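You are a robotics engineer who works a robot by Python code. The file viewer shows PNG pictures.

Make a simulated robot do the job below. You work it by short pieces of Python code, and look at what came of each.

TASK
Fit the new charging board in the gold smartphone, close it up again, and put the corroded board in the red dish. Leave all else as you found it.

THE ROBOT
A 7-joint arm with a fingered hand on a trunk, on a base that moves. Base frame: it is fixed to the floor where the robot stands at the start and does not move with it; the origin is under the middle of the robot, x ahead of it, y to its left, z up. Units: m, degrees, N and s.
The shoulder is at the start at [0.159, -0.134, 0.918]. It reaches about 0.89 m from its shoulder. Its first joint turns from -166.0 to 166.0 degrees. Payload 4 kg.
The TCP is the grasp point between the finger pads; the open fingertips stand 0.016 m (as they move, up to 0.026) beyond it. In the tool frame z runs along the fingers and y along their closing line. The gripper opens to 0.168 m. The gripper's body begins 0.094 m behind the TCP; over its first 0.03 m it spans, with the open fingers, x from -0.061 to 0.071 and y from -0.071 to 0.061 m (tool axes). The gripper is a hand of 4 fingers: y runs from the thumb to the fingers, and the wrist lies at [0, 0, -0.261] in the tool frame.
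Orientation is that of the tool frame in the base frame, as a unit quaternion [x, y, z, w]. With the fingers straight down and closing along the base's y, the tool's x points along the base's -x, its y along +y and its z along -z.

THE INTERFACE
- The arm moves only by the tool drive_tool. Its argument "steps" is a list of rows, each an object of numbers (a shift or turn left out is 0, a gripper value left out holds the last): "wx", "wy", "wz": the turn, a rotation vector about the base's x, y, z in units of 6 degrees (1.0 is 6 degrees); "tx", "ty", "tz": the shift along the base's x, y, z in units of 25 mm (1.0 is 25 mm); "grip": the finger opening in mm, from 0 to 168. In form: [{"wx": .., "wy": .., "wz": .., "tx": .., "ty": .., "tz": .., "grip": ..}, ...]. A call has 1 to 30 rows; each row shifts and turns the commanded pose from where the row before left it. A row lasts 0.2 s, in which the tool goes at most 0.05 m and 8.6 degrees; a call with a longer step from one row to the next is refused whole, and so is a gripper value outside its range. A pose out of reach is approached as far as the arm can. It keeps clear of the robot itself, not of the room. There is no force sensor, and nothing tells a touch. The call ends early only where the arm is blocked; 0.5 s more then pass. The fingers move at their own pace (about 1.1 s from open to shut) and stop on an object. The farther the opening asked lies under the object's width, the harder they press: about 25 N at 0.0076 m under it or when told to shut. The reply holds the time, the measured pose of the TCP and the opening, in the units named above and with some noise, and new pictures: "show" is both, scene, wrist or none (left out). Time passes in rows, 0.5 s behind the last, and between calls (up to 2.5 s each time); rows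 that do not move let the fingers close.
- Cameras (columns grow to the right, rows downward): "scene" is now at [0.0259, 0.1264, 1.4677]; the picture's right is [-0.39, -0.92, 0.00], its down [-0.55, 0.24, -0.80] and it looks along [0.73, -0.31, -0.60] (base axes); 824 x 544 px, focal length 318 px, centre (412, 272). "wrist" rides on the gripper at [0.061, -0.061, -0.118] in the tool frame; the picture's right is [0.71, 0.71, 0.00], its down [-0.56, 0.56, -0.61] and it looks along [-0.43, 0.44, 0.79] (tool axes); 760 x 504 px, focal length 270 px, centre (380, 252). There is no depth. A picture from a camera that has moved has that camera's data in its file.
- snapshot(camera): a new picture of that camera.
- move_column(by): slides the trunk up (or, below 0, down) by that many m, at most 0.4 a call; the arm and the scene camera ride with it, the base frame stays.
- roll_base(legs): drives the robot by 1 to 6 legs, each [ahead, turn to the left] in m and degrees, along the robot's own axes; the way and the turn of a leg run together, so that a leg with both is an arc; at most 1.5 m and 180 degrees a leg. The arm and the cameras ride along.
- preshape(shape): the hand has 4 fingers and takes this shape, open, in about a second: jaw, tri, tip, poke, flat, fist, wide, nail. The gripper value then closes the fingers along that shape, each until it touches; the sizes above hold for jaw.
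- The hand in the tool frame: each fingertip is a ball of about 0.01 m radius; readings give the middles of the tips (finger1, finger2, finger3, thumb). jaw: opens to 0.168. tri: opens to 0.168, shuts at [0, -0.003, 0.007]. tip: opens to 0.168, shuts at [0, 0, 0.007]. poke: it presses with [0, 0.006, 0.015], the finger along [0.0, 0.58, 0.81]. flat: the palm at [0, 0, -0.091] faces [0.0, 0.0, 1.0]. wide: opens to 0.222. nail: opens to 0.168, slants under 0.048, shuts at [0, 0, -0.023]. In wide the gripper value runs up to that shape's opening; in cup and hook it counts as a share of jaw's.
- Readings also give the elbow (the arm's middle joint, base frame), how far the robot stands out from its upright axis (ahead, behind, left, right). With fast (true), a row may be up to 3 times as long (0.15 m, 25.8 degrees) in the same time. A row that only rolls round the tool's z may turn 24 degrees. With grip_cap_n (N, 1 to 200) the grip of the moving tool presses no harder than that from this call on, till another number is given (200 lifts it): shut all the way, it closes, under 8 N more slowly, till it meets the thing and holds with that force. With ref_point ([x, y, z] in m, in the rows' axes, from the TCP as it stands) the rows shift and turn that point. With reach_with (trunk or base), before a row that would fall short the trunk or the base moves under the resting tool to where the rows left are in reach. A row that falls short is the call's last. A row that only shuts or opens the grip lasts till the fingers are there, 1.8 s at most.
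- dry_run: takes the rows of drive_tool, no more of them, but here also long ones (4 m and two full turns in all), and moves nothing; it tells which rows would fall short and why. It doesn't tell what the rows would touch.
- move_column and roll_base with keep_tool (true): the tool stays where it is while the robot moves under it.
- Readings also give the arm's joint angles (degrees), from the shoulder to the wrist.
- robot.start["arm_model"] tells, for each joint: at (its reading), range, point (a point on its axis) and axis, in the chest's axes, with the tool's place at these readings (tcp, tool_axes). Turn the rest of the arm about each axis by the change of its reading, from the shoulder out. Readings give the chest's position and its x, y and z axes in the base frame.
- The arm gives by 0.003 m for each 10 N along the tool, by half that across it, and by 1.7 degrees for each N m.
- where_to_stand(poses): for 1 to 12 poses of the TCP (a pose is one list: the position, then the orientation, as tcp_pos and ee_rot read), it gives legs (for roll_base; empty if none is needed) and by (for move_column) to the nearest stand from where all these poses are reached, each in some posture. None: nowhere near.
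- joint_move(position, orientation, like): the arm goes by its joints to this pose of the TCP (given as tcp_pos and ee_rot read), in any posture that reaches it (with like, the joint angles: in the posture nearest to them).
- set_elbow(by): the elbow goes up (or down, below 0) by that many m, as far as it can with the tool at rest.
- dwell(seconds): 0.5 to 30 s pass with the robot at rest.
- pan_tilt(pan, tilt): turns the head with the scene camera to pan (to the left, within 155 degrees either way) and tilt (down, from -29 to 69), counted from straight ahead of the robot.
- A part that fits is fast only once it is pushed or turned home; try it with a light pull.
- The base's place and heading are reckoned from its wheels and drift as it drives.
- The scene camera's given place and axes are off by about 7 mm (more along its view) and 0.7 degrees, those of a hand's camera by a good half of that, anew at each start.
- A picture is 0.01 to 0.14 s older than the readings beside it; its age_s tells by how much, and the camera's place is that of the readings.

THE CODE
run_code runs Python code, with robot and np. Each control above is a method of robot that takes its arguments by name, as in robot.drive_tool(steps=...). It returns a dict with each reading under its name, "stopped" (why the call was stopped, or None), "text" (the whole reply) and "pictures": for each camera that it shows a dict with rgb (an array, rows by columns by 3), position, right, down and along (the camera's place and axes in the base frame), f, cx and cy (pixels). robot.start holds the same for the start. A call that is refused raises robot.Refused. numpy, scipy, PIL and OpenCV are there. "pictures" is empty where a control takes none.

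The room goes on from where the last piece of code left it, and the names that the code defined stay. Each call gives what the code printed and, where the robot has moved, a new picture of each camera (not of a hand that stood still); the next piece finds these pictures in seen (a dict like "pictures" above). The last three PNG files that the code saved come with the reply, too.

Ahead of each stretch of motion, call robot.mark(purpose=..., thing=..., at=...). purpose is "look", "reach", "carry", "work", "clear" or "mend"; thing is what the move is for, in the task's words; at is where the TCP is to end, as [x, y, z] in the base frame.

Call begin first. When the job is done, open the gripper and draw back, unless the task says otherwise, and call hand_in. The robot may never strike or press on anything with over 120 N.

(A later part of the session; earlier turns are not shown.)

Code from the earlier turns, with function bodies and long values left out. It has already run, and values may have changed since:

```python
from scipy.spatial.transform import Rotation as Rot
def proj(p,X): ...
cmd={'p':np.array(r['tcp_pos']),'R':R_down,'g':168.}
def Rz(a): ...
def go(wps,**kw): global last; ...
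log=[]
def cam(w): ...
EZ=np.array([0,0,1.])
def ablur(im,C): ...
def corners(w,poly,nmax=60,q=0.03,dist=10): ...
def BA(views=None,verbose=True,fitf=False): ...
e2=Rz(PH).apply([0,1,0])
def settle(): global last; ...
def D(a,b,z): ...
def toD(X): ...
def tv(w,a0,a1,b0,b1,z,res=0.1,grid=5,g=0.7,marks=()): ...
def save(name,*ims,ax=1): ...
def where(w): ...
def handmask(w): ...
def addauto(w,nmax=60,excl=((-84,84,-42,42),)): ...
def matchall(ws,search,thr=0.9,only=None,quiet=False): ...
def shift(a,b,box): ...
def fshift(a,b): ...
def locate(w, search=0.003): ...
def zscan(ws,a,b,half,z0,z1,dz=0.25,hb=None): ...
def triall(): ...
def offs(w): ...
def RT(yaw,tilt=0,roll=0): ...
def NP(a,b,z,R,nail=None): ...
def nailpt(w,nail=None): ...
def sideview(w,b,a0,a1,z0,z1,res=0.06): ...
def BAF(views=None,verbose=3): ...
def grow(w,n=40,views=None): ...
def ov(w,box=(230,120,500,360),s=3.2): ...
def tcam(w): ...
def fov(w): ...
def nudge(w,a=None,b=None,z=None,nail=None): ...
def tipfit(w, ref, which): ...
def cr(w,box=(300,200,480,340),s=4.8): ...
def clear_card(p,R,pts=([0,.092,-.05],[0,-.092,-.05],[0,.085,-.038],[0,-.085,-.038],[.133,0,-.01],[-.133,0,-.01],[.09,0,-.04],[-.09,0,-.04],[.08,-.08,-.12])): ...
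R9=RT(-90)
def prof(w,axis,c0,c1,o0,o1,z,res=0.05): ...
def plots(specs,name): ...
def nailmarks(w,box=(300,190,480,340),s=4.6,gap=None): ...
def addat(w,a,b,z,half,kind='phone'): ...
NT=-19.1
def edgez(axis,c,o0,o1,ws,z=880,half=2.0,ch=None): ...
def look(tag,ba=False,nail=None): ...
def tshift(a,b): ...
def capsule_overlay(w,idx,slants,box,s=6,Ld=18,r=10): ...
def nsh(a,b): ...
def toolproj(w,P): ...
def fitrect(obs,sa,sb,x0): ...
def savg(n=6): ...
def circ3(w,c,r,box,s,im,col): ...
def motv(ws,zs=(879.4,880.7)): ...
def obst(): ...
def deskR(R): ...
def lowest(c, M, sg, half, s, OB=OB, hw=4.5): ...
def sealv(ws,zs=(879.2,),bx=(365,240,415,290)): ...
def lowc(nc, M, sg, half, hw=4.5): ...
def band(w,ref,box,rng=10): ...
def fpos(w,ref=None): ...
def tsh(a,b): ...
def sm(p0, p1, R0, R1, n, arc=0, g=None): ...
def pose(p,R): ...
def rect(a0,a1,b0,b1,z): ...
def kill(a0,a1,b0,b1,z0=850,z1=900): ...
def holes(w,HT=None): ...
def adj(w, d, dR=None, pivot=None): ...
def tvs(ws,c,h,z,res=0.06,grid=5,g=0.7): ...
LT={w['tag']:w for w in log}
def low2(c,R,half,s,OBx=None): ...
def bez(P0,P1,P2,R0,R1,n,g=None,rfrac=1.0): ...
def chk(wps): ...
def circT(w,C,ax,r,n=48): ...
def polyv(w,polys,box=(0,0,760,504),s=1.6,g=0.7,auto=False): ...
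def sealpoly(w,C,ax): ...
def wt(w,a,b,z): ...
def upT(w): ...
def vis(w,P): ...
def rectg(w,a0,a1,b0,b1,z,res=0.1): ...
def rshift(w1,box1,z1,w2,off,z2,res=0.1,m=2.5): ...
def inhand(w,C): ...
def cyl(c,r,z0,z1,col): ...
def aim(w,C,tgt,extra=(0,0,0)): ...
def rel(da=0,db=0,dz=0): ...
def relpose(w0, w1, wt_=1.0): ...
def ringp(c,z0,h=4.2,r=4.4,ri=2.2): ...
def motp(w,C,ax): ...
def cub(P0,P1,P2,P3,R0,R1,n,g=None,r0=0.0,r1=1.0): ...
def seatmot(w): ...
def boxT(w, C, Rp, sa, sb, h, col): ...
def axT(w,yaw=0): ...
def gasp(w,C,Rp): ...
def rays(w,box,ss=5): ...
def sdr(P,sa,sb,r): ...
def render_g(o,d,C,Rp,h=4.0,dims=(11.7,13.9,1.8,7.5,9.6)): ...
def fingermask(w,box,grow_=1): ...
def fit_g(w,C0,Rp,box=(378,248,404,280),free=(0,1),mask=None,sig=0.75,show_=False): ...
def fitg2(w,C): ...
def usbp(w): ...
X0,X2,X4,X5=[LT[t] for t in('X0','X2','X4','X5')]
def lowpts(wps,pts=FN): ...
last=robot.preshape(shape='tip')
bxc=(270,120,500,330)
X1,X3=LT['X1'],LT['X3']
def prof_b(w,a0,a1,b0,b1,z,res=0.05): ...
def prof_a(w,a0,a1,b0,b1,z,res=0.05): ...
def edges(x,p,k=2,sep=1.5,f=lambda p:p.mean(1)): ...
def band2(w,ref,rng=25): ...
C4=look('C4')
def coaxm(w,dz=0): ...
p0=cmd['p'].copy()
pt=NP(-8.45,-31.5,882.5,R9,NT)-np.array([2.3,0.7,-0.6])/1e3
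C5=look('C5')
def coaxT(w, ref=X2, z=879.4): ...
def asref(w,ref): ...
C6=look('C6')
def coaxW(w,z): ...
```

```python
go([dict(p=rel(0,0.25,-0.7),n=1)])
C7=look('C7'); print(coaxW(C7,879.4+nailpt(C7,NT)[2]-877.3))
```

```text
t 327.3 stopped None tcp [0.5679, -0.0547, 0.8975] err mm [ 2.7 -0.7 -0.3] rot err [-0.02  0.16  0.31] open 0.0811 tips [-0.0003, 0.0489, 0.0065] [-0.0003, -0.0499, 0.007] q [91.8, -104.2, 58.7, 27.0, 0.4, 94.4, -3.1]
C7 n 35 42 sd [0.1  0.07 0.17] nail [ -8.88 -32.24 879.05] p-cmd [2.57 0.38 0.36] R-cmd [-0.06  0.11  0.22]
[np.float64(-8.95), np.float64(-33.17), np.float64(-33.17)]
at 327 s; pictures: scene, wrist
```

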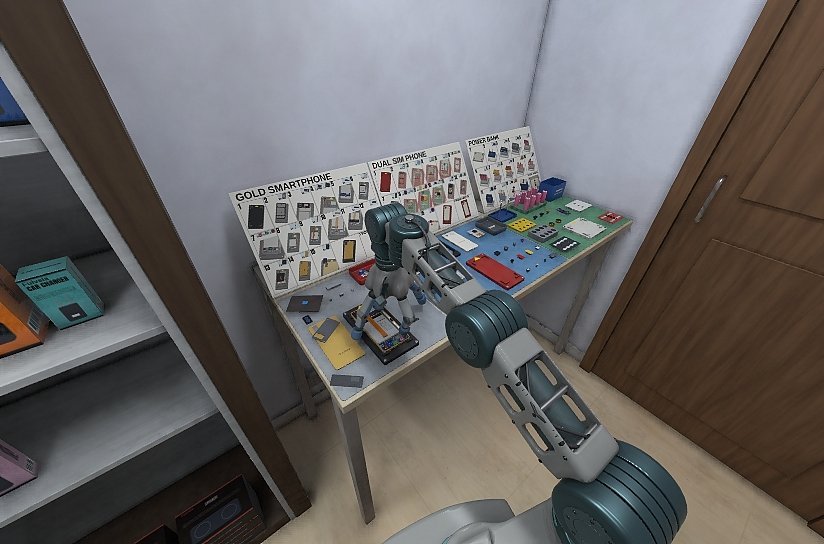

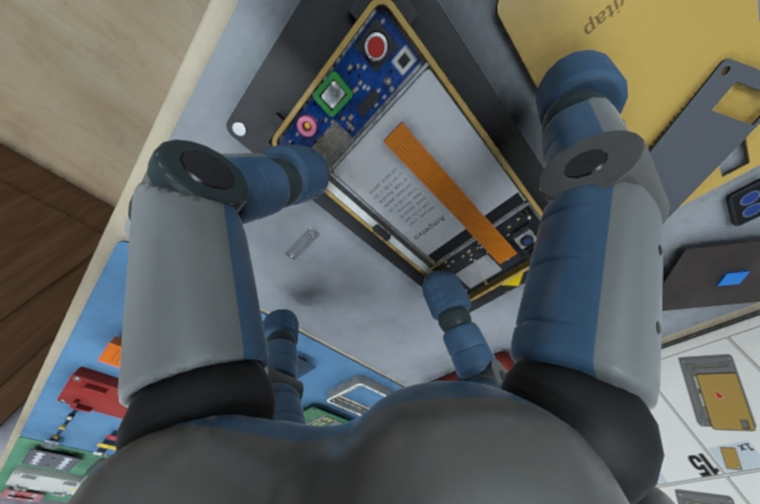

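```python
go([dict(p=rel(0,0.55,0.6),n=1),dict(n=1)])
C8=look('C8'); print(coaxW(C8,879.4+nailpt(C8,NT)[2]-877.3),band2(C8,C5,8),band2(C7,C5,8),band2(C6,C5,8))
```

```text
t 327.8 stopped None tcp [0.5678, -0.0537, 0.897] err mm [ 2.8 -0.3 -1.4] rot err [-0.02  0.16  0.31] open 0.0811 tips [-0.0003, 0.0489, 0.0065] [-0.0003, -0.0499, 0.007] q [91.7, -104.1, 58.6, 27.0, 0.2, 94.4, -2.9]
C8 n 34 41 sd [0.09 0.07 0.15] nail [ -8.52 -31.74 879.05] p-cmd [ 2.91  0.41 -0.24] R-cmd [-0.02  0.05  0.22]
[np.float64(-8.57), np.float64(-32.7), np.float64(-32.72)] [(array([-0.3,  1.4]), 0.79), (array([1.6, 2.3]), 0.75)] [(array([0.2, 1.2]), 0.84), (array([1.7, 2.4]), 0.73)] [(array([0.3, 1.1]), 0.84), (array([1.6, 2.2]), 0.73)]
at 328 s; pictures: scene, wrist
```

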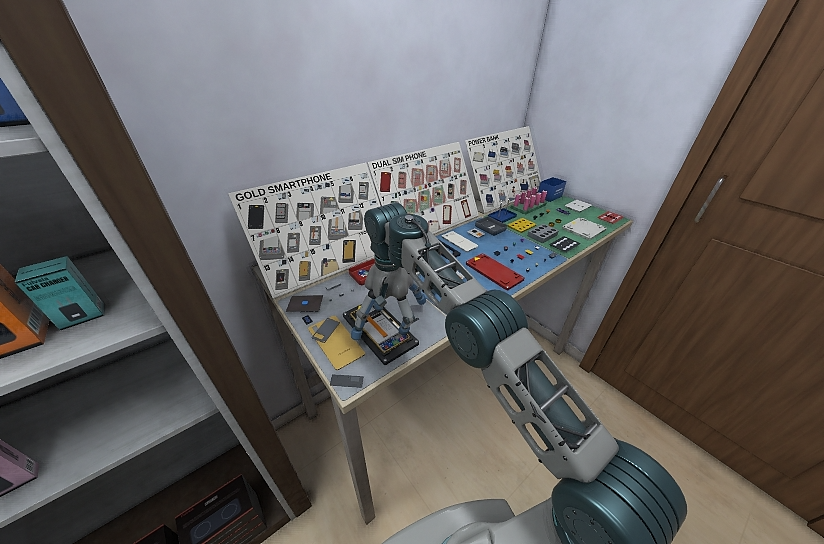

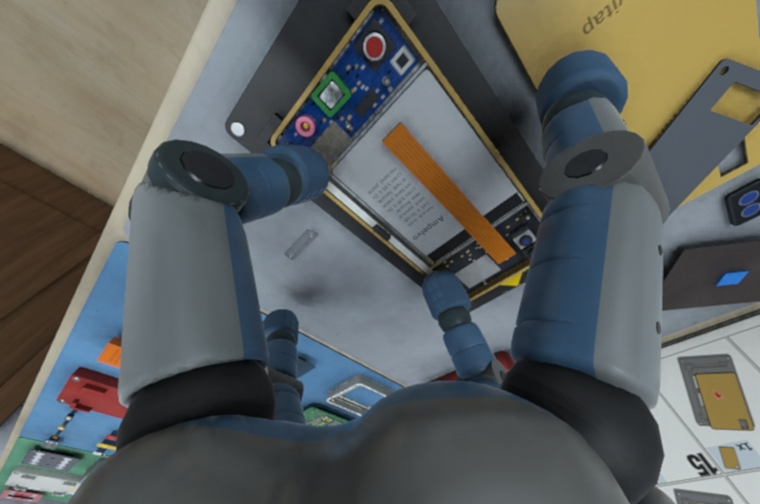

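```python
robot.mark(purpose='work',thing='white coax cable',at=[float(x) for x in NP(-8.6,-31.7,877,R9,NT)])
go([dict(p=rel(-0.2,0.1,-2.0),n=2)])
C9=look('C9'); print(coaxW(C9,879.4+nailpt(C9,NT)[2]-877.3),[coaxT(w)[1:] for w in(C8,C9)],last['fingertips'])
```

```text
t 328.3 stopped None tcp [0.5678, -0.0537, 0.8969] err mm [ 3.  -0.3  0.5] rot err [ 0.09 -0.07  0.31] open 0.0812 tips [-0.0003, 0.0489, 0.0065] [-0.0003, -0.0499, 0.007] q [91.8, -104.2, 58.6, 27.1, 0.2, 94.3, -2.9]
C9 n 35 43 sd [0.09 0.07 0.15] nail [ -8.38 -31.63 878.83] p-cmd [3.22 0.51 1.54] R-cmd [-0.03 -0.01  0.22]
[np.float64(-8.45), np.float64(-32.62), np.float64(-32.65)] [[[-33.5, -29.05], [-33.3, -28.9]], [[-33.55, -29.0], [-33.35, -28.9]]] [[0.0983, -0.0003, 0.0055], [-0.0003, 0.0489, 0.0065], [-0.0983, -0.0003, 0.0047], [-0.0003, -0.0499, 0.007]]
at 328 s; pictures: scene, wrist
```

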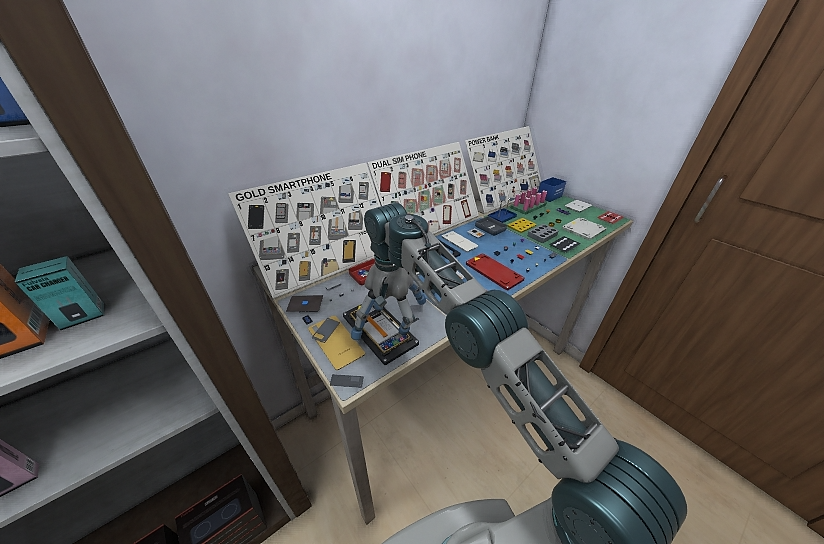

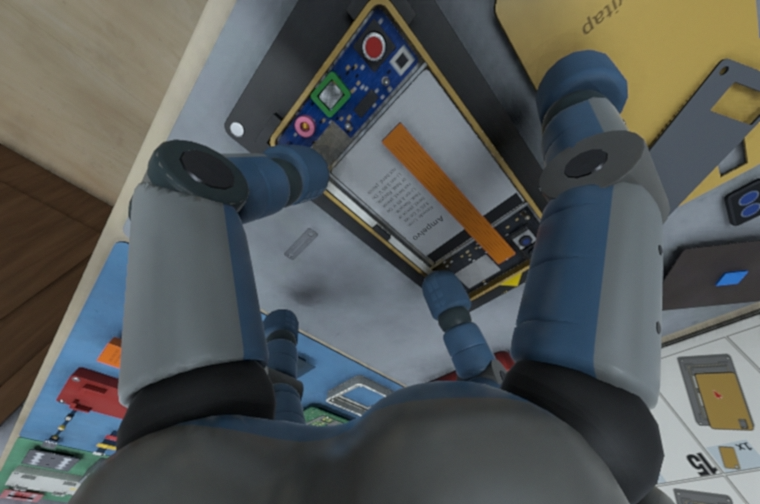

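```python
go([dict(p=rel(-0.25,0,1.9),n=1),dict(n=1)])
C10=look('C10'); print(coaxW(C10,879.4+nailpt(C10,NT)[2]-877.3))
```

```text
t 328.8 stopped None tcp [0.5673, -0.0537, 0.8969] err mm [ 2.7 -0.2 -1.4] rot err [ 0.09 -0.07  0.31] open 0.0812 tips [-0.0003, 0.0489, 0.0065] [-0.0002, -0.0488, 0.0064] q [92.0, -104.4, 58.6, 27.2, 0.0, 94.2, -2.7]
C10 n 32 39 sd [0.11 0.07 0.17] nail [ -8.62 -31.49 878.76] p-cmd [ 3.17  0.65 -0.42] R-cmd [-0.03 -0.07  0.2 ]
[np.float64(-8.58), np.float64(-32.55), np.float64(-32.5)]
at 329 s; pictures: scene, wrist
```

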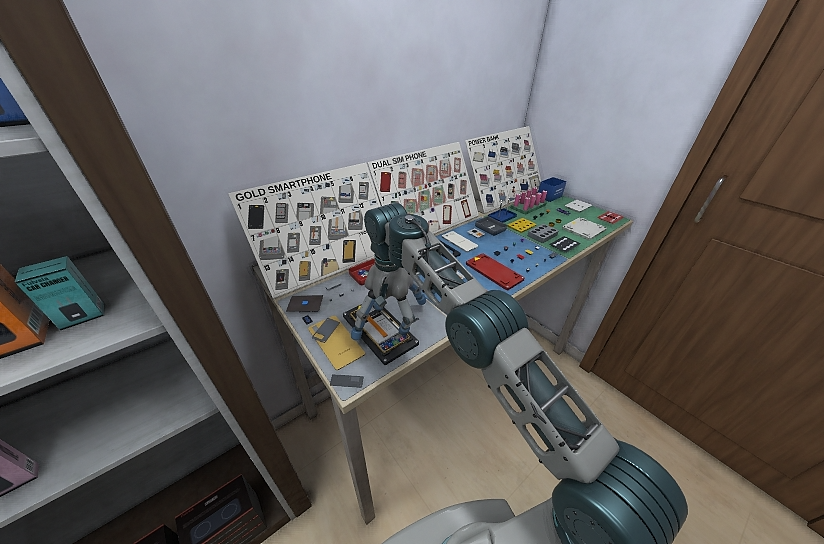

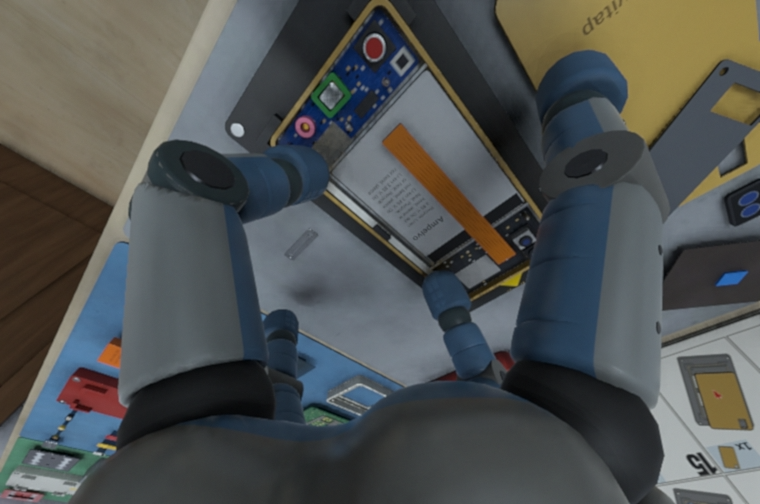

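```python
go([dict(p=rel(-0.25,-0.2,0.1),n=1),dict(n=1)])
C11=look('C11'); print(coaxW(C11,879.4+nailpt(C11,NT)[2]-877.3))
go([dict(g=85,n=1),dict(n=2)])
C12=look('C12'); print(coaxW(C12,879.4),coaxW(X1,879.4),coaxW(X2,879.4))
save('/tmp/a.png',*[tv(w,-64,48,-41,-25,879.4,0.11,5) for w in(C11,C12,X1,X2)])
```

```text
t 329.3 stopped None tcp [0.5673, -0.0537, 0.8969] err mm [ 2.9  0.  -1.5] rot err [ 0.09 -0.07  0.31] open 0.0812 tips [-0.0003, 0.0489, 0.0065] [-0.0002, -0.0488, 0.0064] q [92.1, -104.5, 58.6, 27.2, 0.0, 94.2, -2.7]
C11 n 33 41 sd [0.11 0.07 0.18] nail [ -8.75 -31.43 878.75] p-cmd [ 3.22  0.93 -0.53] R-cmd [-0.03 -0.09  0.2 ]
[np.float64(-8.65), np.float64(-32.5), np.float64(-32.48)]
t 330.7 stopped None tcp [0.5679, -0.0525, 0.8973] err mm [ 3.5  1.2 -1.1] rot err [-0.02  0.16  0.47] open 0.0847 tips [0.0002, 0.0519, 0.0064] [-0.0002, -0.0526, 0.0067] q [91.6, -104.0, 58.5, 27.2, 0.1, 94.5, -2.8]
C12 n 32 41 sd [0.11 0.08 0.17] nail [ -8.97 -30.86 879.02] p-cmd [ 2.97  1.45 -0.26] R-cmd [-0.1   0.22  0.33]
[np.float64(-8.33), np.float64(-32.48), np.float64(-30.5)] [np.float64(-9.12), np.float64(-32.7), np.float64(-32.88)] [np.float64(-9.02), np.float64(-32.67), np.float64(-32.9)]
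at 331 s; pictures: scene, wrist, a.png
```

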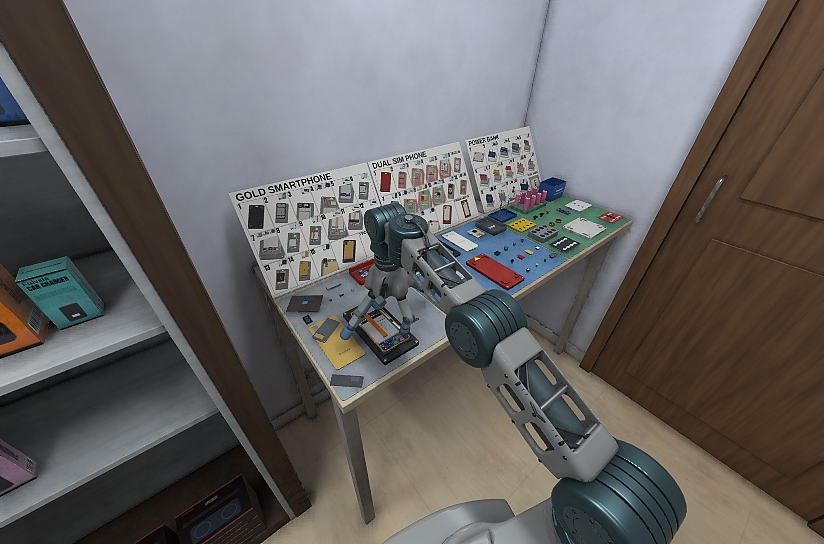

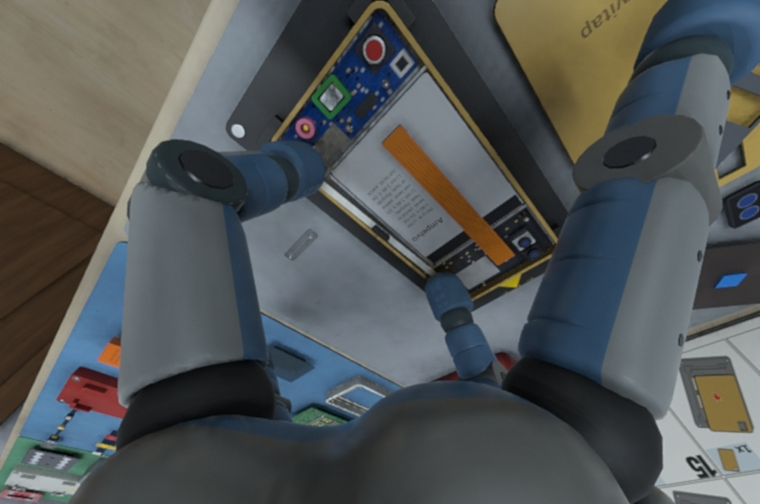

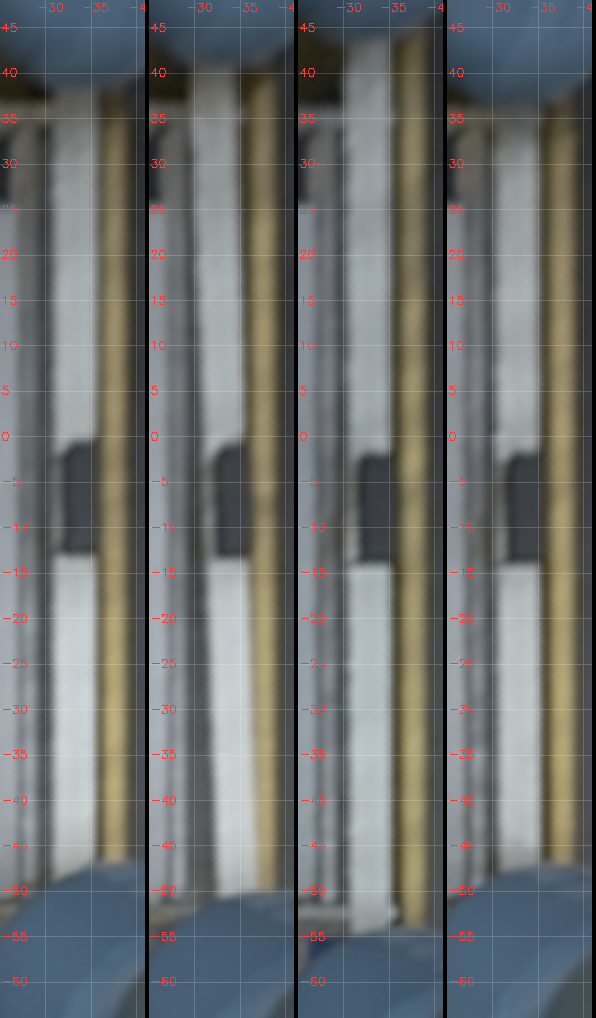

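```python
robot.mark(purpose='look',thing='white coax cable',at=[float(x) for x in rel(0,0.5,7)])
go([dict(p=rel(0,0.3,4),n=1),dict(p=rel(0,0.5,7),g=112,n=1),dict(n=3)])
C13=look('C13')
save('/tmp/a.png',*[tv(w,-68,48,-41,-25,879.4,0.11,5) for w in(C12,C13,X0)],tv(C13,-68,-40,-42,-24,879.4,0.04,5))
save('/tmp/b.png',polyv(C13,[],(285,140,345,200),14,auto=True))
```

```text
t 331.8 stopped None tcp [0.5665, -0.052, 0.9036] err mm [ 2.2  1.2 -1.8] rot err [-0.09  0.07  0.31] open 0.1119 tips [0.0003, 0.0657, 0.007] [-0.0003, -0.0659, 0.0068] q [91.4, -104.0, 57.9, 27.2, 0.4, 95.0, -2.8]
C13 n 42 51 sd [0.1  0.08 0.19] nail [ -9.6  -29.81 884.67] p-cmd [ 2.18  1.81 -1.61] R-cmd [-0.07  0.11  0.24]
at 332 s; pictures: scene, wrist, a.png, b.png
```

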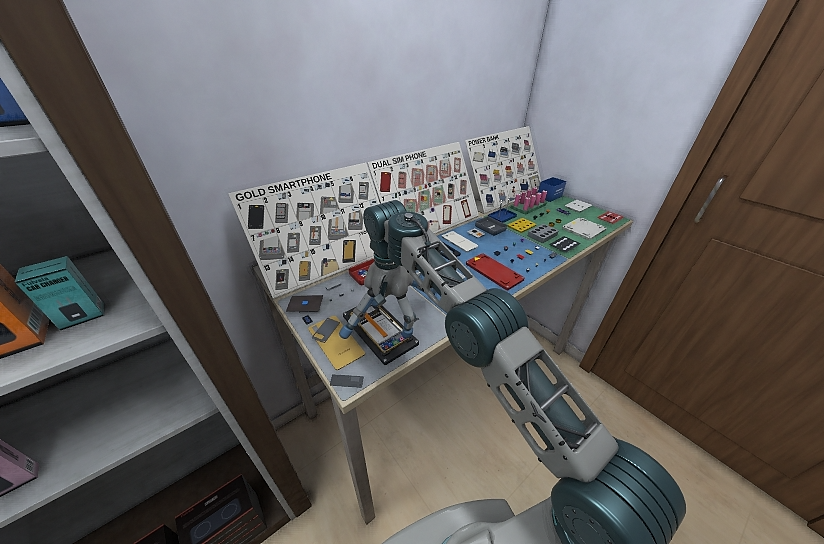

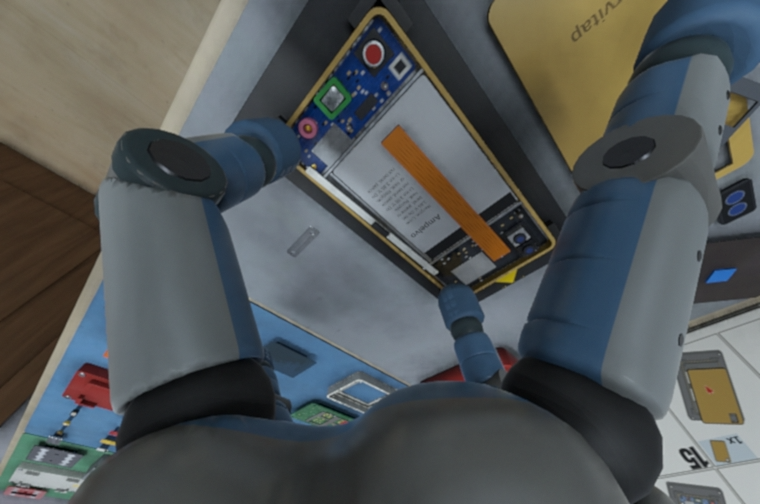

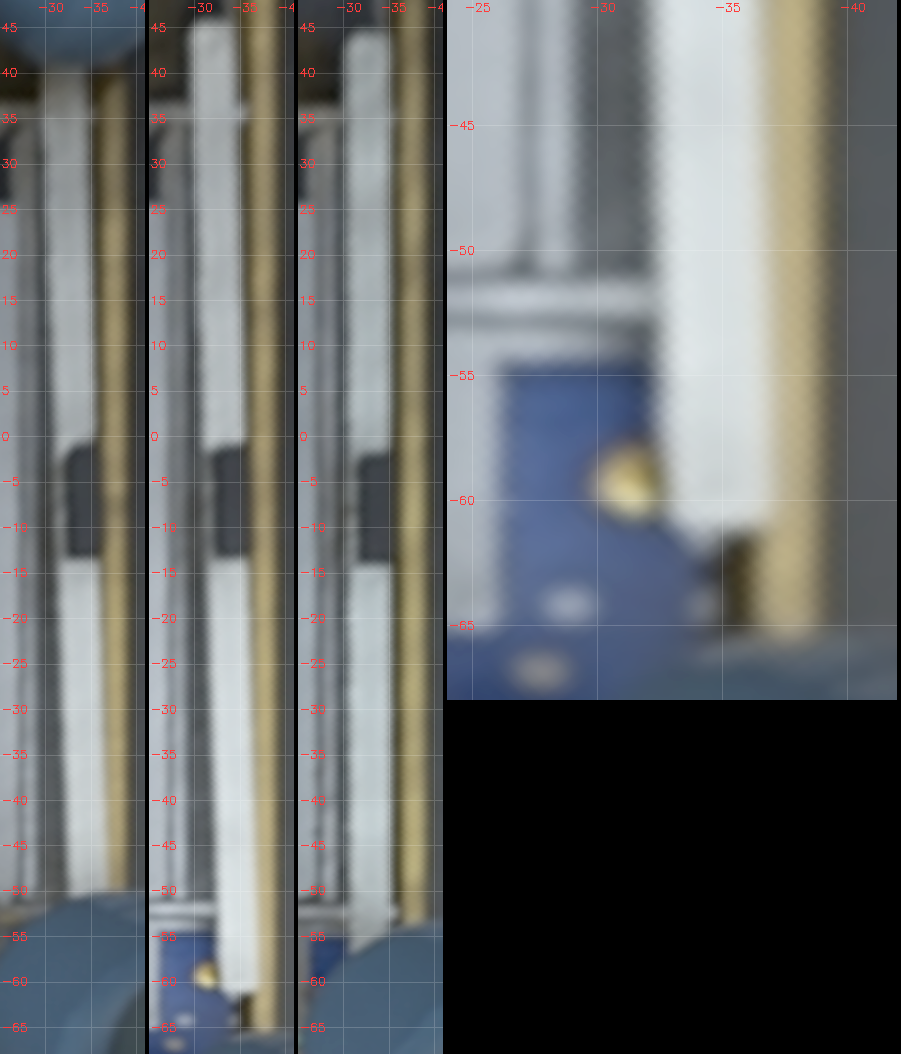

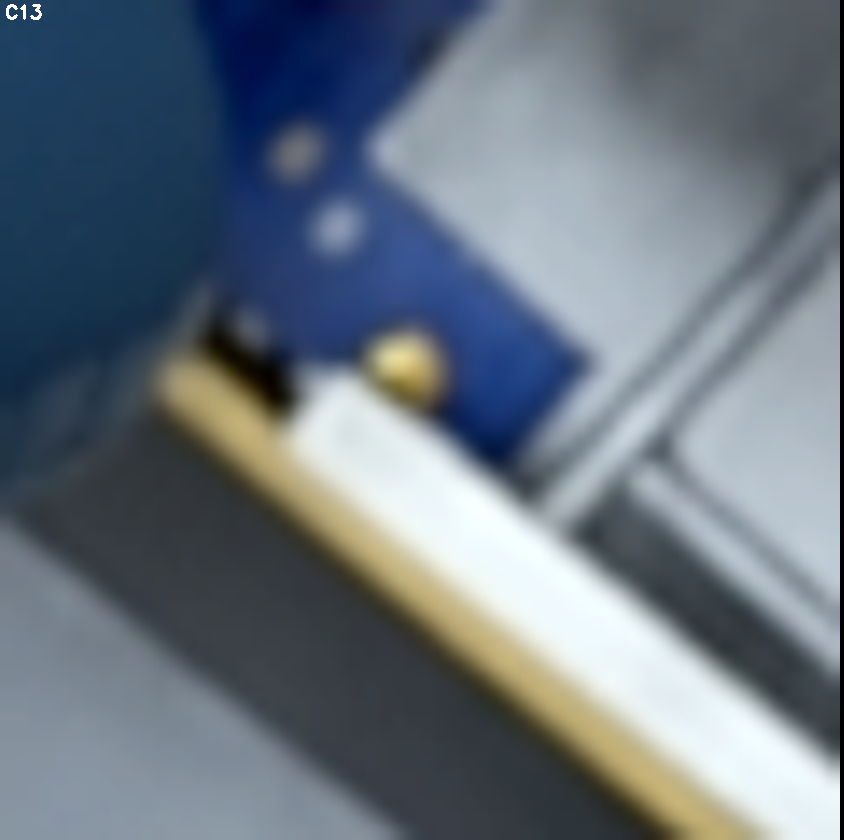

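```python
def around(w,P,hw,hh,s,auto=True,polys=[]):
    uv=proj(cam(w),[P])[0]; u,v=int(uv[0]),int(uv[1]); box=(max(0,u-hw),max(0,v-hh),min(760,u+hw),min(504,v+hh))
    if box[2]-box[0]<8 or box[3]-box[1]<8: return np.zeros((10,10,3),np.uint8)
    return polyv(w,polys,box,s,auto=auto)
P=D(-40,-16.5,880)
ims=[around(LT.get(t) or [w for w in log if w['tag']==t][0],P,22,18,7) for t in('O1','M6','Y7','Y13')]
LT={w['tag']:w for w in log}
ims2=[around(LT[t],P,22,18,7) for t in('S0','S3','Mo3','Ga5')]
ims3=[around(LT[t],P,22,18,7) for t in('N4','Z11','C0','G12')]
save('/tmp/a.png',np.concatenate(ims,1),np.concatenate(ims2,1),np.concatenate(ims3,1),ax=0)
for t in('O1','M6','Y7','Y13','S0','S3','Mo3','Ga5','N4','Z11'): print(t,np.round(toD(cam(LT[t])['position'])))
```

```text
O1 [-132.  -68. 1008.]
M6 [-145.  -49.  980.]
Y7 [-143. -107.  993.]
Y13 [-141. -168.  978.]
S0 [-125. -225.  962.]
S3 [-126. -224.  962.]
Mo3 [-162. -175.  955.]
Ga5 [-141. -165.  961.]
N4 [  26. -177. 1025.]
Z11 [-156. -186.  982.]
at 332 s; pictures: a.png
```

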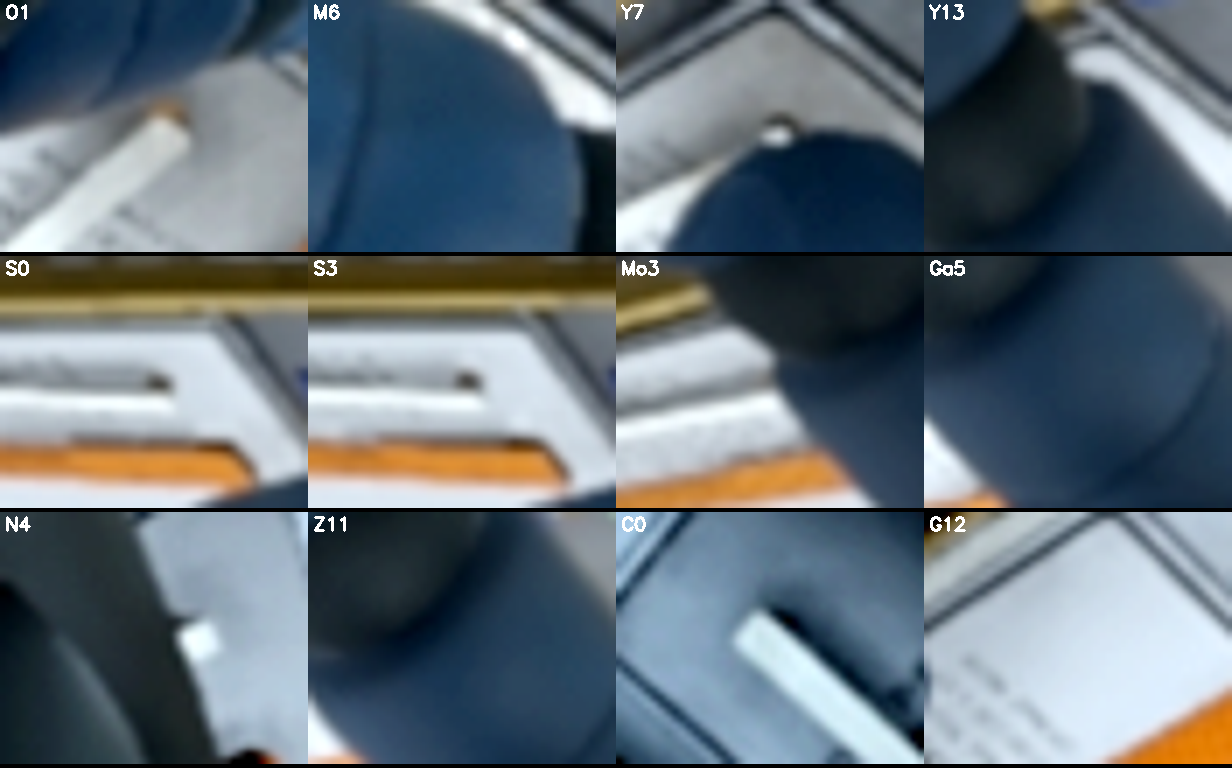

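```python
def coaxW2(w,z):
    f=lambda q:round(float(np.mean([e[0] for e in q])),2)
    ch=lambda p:p[:,2]
    return [f(edges(*prof_a(w,-19,2,-33.3,-31.8,z+2.6),sep=5)),f(edges(*prof_b(w,18,30,-36.5,-27.5,z),sep=3.2,f=ch)),f(edges(*prof_b(w,-42,-28,-37.2,-28.5,z),sep=3.2,f=ch))]
print(coaxW2(X2,879.4),coaxW2(X0,879.4),coaxW2(C13,881.15),coaxW2(C12,881.15),coaxW2(C11,881.15))
robot.mark(purpose='mend',thing='white coax cable',at=[float(x) for x in NP(-8.5,-30.1,878.3,R9,NT)])
Rg=Rot.from_euler('z',0.55,degrees=True)*R9
go([dict(g=100,n=1),dict(g=92,n=1),dict(n=2)])
print(last['opening'])
go([dict(p=nudge(C13,-8.7,-30.1,878.2,NT),R=Rg,n=3)])
C14=look('C14'); print(coaxW2(C14,881.15),last['fingertips'])
```

```text
[-9.03, -32.67, -32.92] [-9.0, -32.72, -32.88] [-9.1, -31.77, -33.33] [-9.15, -31.67, -33.33] [-8.78, -32.38, -32.35]
t 333.2 stopped None tcp [0.5665, -0.052, 0.9036] err mm [ 2.2  1.2 -1.8] rot err [-0.09  0.07  0.31] open 0.0926 tips [0.0003, 0.0559, 0.0072] [0.0003, -0.0562, 0.0069] q [91.4, -104.0, 57.9, 27.2, 0.4, 95.0, -2.8]
0.0926
t 334.2 stopped None tcp [0.5677, -0.0519, 0.8974] err mm [ 2.5  1.4 -1.5] rot err [-0.02  0.16  0.18] open 0.0927 tips [0.0003, 0.0559, 0.0072] [0.0003, -0.0562, 0.0069] q [92.2, -104.7, 60.0, 25.1, 0.1, 95.1, -3.3]
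C14 n 37 42 sd [0.1  0.07 0.16] nail [ -8.72 -30.86 879.06] p-cmd [ 2.36  1.07 -0.76] R-cmd [-0.06  0.15  0.16]
[-9.18, -31.77, -33.33] [[0.1245, -0.0001, -0.012], [0.0003, 0.0559, 0.0072], [-0.1233, -0.0003, -0.013], [0.0003, -0.0562, 0.0069]]
at 334 s; pictures: scene, wrist
```

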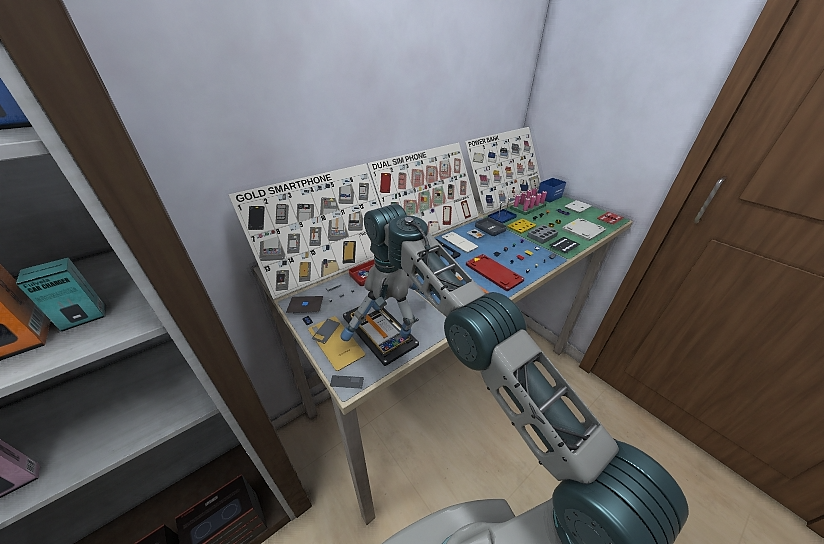

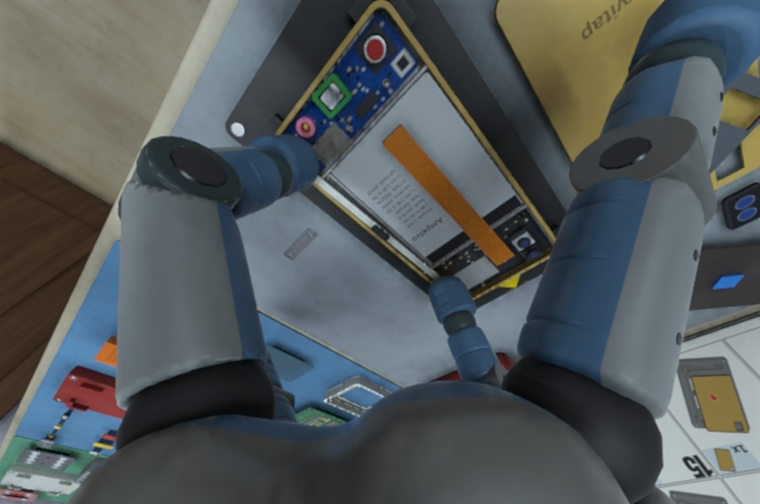

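```python
go([dict(p=rel(0,0.45,-0.9),n=1),dict(n=1)])
C15=look('C15')
go([dict(g=85,n=1),dict(g=77,n=1),dict(n=2)])
C16=look('C16'); print(coaxW2(C15,881.15),coaxW2(C16,881.15),last['fingertips'])
save('/tmp/a.png',*[tv(w,-64,48,-41,-25,881.15,0.11,5) for w in(C15,C16)],tv(X2,-64,48,-41,-25,879.4,0.11,5))
```

```text
t 334.6 stopped None tcp [0.5676, -0.0519, 0.8972] err mm [ 2.5  0.9 -0.8] rot err [-0.04  0.32  0.18] open 0.0926 tips [0.0003, 0.0559, 0.0072] [0.0003, -0.0562, 0.0069] q [92.1, -104.6, 59.9, 25.2, 0.1, 95.2, -3.2]
C15 n 37 43 sd [0.1  0.07 0.17] nail [ -8.88 -30.67 878.9 ] p-cmd [ 2.31  0.79 -0.01] R-cmd [-0.1   0.25  0.22]
t 336.4 stopped None tcp [0.5675, -0.0519, 0.897] err mm [ 2.4  0.9 -1. ] rot err [-0.04  0.32  0.18] open 0.0799 tips [0.0003, 0.0493, 0.007] [0.0001, -0.0506, 0.0061] q [92.2, -104.6, 59.9, 25.2, 0.2, 95.2, -3.3]
C16 n 36 45 sd [0.09 0.08 0.15] nail [ -9.12 -30.64 878.63] p-cmd [ 2.08  0.76 -0.28] R-cmd [-0.1   0.29  0.18]
[-9.22, -31.77, -33.27] [-9.75, -31.2, -33.12] [[0.1038, -0.0001, 0.0038], [0.0003, 0.0493, 0.007], [-0.1031, -0.0001, 0.0022], [0.0001, -0.0506, 0.0061]]
at 336 s; pictures: scene, wrist, a.png
```

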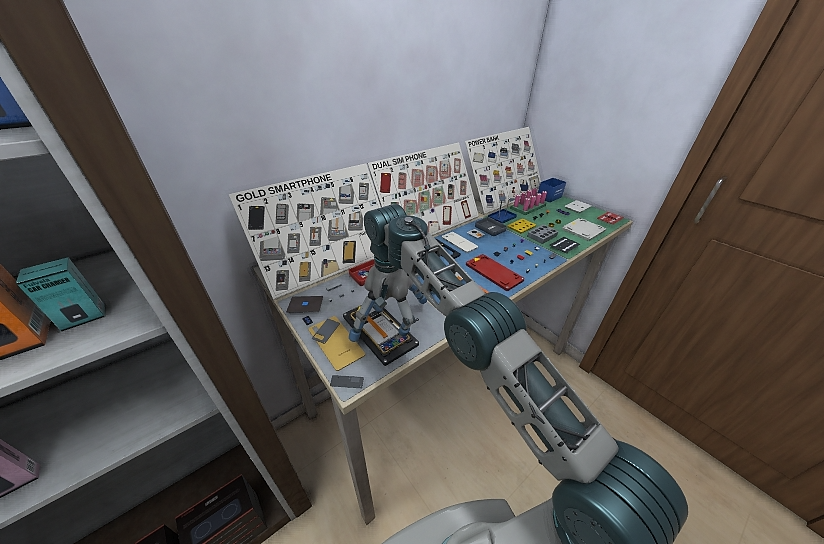

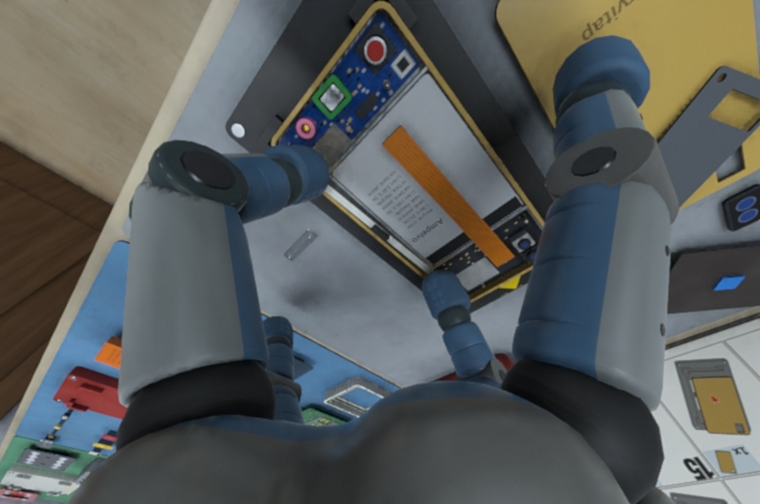

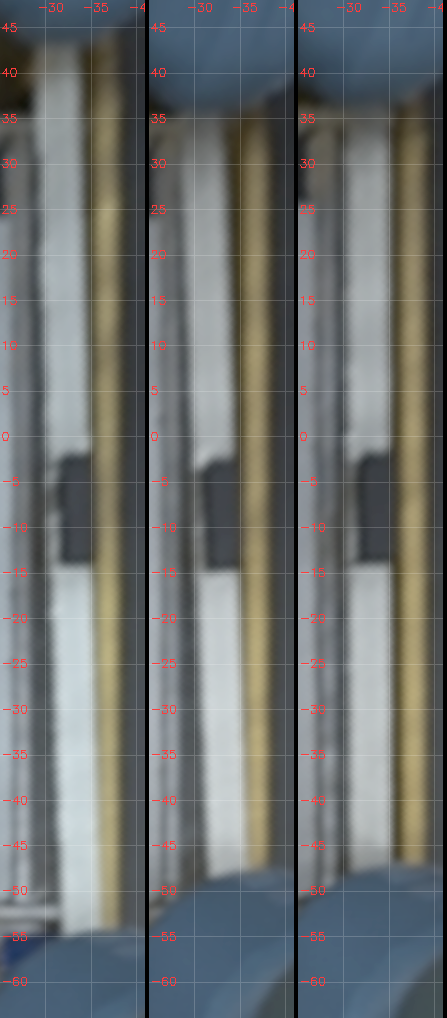

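```python
def coaxS(w,dz=2.83):
    # stations at the height that the hand's pose implies
    f=lambda q:round(float(np.mean([e[0] for e in q])),2); ch=lambda p:p[:,2]
    zz=lambda y:toD(w['p']+w['R'].apply([0,y/1e3,0.0191]))[2]+dz
    return [f(edges(*prof_a(w,-19,2,-33.3,-31.8,zz(0)+2.6),sep=5)),f(edges(*prof_b(w,18,30,-36.5,-27.5,zz(32.5)),sep=3.2,f=ch)),f(edges(*prof_b(w,-42,-28,-37.2,-28.5,zz(-26.5)),sep=3.2,f=ch))],[round(zz(y),2) for y in(-52,0,52)]
print(coaxS(X2),coaxS(C16))
robot.mark(purpose='work',thing='white coax cable',at=[float(x) for x in NP(-8.5,-31.2,877.5,R9,NT)])
dR=Rot.from_rotvec(EZ*-1.6,degrees=True)*Rot.from_rotvec(e2*-1.5,degrees=True)
w1=adj(C16,(0.35,-0.55,2.6),dR.as_rotvec(degrees=True),[0,0,0.017])
go([dict(p=rel(0,0,2),n=1),dict(w1,n=2),dict(n=1)])
C17=look('C17'); print(coaxS(C17))
```

```text
([-9.05, -32.72, -32.9], [np.float64(879.5), np.float64(879.4), np.float64(879.29)]) ([-9.9, -31.15, -32.92], [np.float64(881.74), np.float64(881.46), np.float64(881.19)])
t 337.5 stopped None tcp [0.5679, -0.0523, 0.8985] err mm [ 2.8  1.1 -2.1] rot err [-0.42  0.06  0.46] open 0.0798 tips [0.0003, 0.0493, 0.007] [0.0001, -0.0506, 0.0061] q [94.7, -106.6, 59.9, 25.0, -3.6, 93.7, 1.3]
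C17 n 39 45 sd [0.1  0.08 0.17] nail [ -8.2  -30.87 880.4 ] p-cmd [ 2.42  1.27 -1.11] R-cmd [-0.33  0.04  0.29]
([-9.32, -31.88, -32.45], [np.float64(881.98), np.float64(883.23), np.float64(884.49)])
at 338 s; pictures: scene, wrist
```

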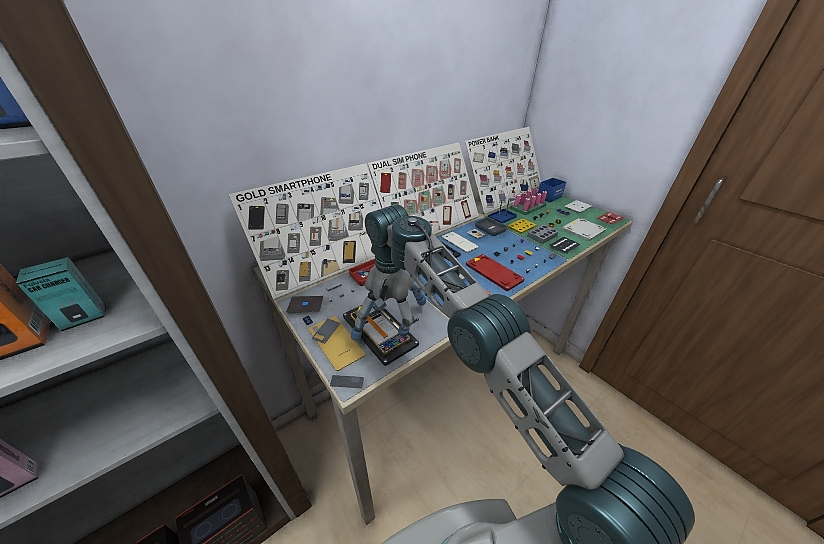

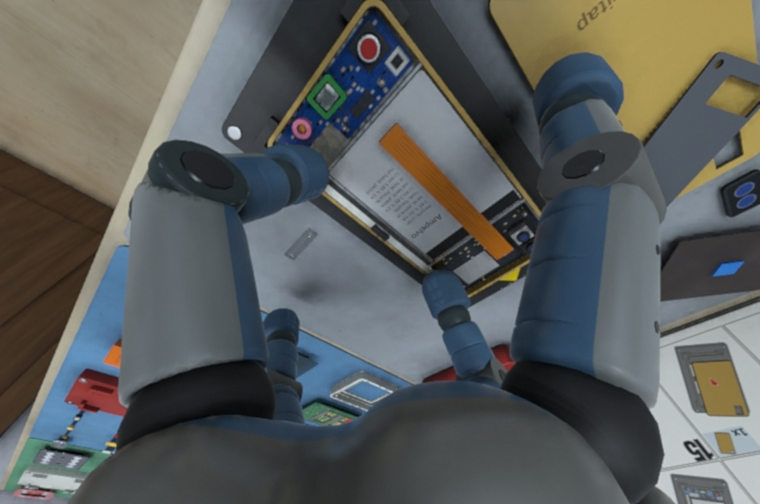

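```python
go([dict(adj(C17,(0.2,-0.5,-1.0),EZ*-0.35,[0,0,0.017]),n=2)])
C18=look('C18'); print(coaxS(C18))
```

```text
t 338.0 stopped None tcp [0.5677, -0.0526, 0.8986] err mm [ 2.3  1.2 -1. ] rot err [-0.33 -0.01  0.24] open 0.0798 tips [0.0003, 0.0493, 0.007] [0.0001, -0.0506, 0.0061] q [94.7, -106.6, 59.9, 25.0, -3.5, 93.7, 1.6]
C18 n 37 42 sd [0.09 0.08 0.15] nail [ -8.55 -31.02 880.07] p-cmd [ 1.81  1.48 -0.45] R-cmd [-0.34  0.08  0.17]
([-9.65, -32.33, -32.38], [np.float64(881.68), np.float64(882.9), np.float64(884.11)])
at 338 s; pictures: scene, wrist
```

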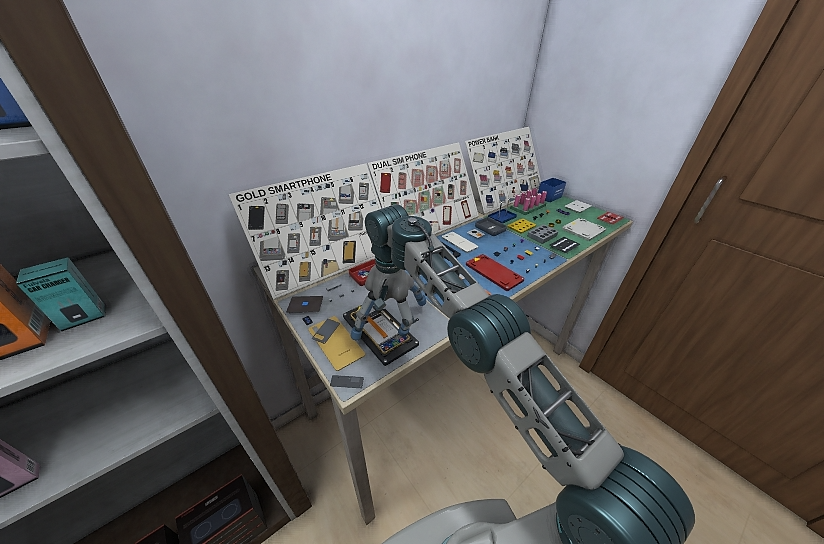

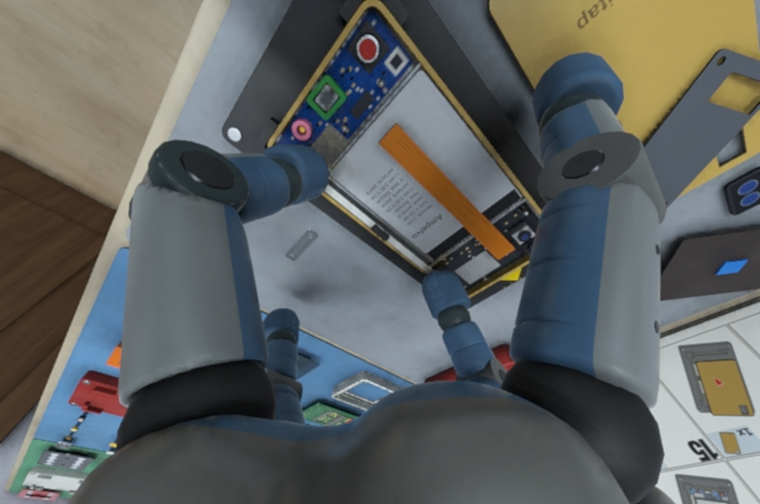

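```python
go([dict(p=rel(0.35,-0.35,-1.0),n=1),dict(n=1)])
C19=look('C19'); print(coaxS(C19))
```

```text
t 338.6 stopped None tcp [0.5684, -0.0524, 0.8971] err mm [ 2.5  1.7 -1.5] rot err [-0.35  0.16  0.24] open 0.0799 tips [0.0003, 0.0493, 0.007] [0.0001, -0.0506, 0.0061] q [94.5, -106.3, 60.0, 25.1, -3.3, 93.6, 1.5]
C19 n 37 44 sd [0.12 0.07 0.2 ] nail [ -7.73 -31.49 878.83] p-cmd [ 2.3   1.47 -0.69] R-cmd [-0.32  0.09  0.18]
([-8.85, -32.77, -32.88], [np.float64(880.44), np.float64(881.66), np.float64(882.87)])
at 339 s; pictures: scene, wrist
```

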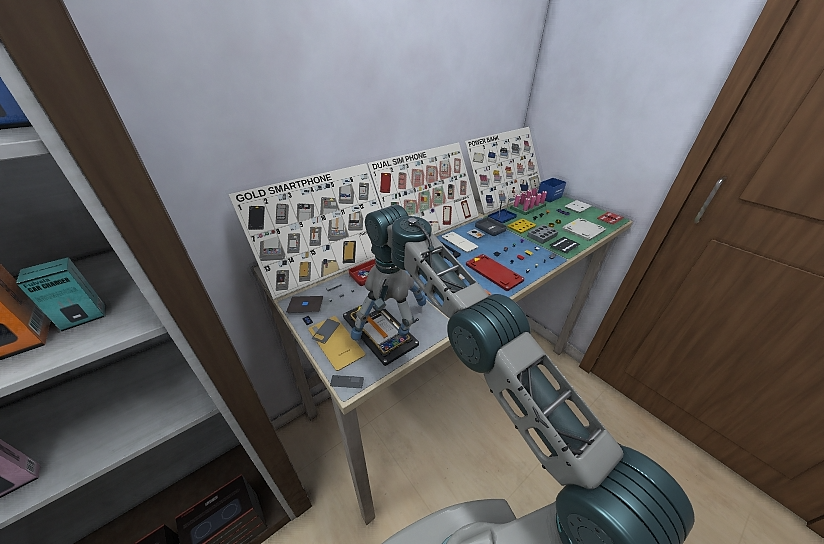

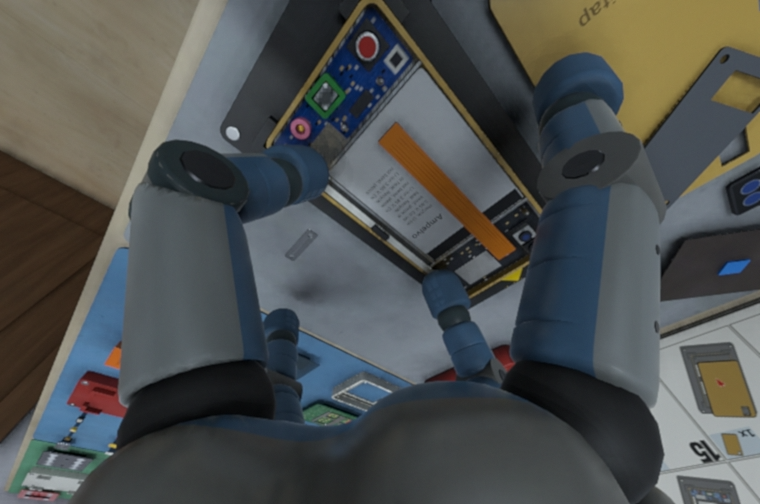

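```python
go([dict(p=rel(-0.05,0,-1.5),n=2)])
C20=look('C20'); print(coaxS(C20),last['fingertips'])
```

```text
t 339.0 stopped None tcp [0.5682, -0.0523, 0.8969] err mm [ 2.4  1.8 -0.2] rot err [-0.35  0.16  0.24] open 0.0799 tips [0.0003, 0.0493, 0.007] [0.0001, -0.0506, 0.0061] q [94.6, -106.4, 60.0, 25.1, -3.5, 93.6, 1.7]
C20 n 35 40 sd [0.11 0.07 0.18] nail [ -7.92 -31.38 878.38] p-cmd [2.16 1.55 0.37] R-cmd [-0.35  0.15  0.14]
([-8.93, -32.67, -32.88], [np.float64(880.06), np.float64(881.21), np.float64(882.37)]) [[0.0971, -0.0004, 0.0049], [0.0003, 0.0493, 0.007], [-0.0966, 0.0, 0.0053], [0.0001, -0.0506, 0.0061]]
at 339 s; pictures: scene, wrist
```

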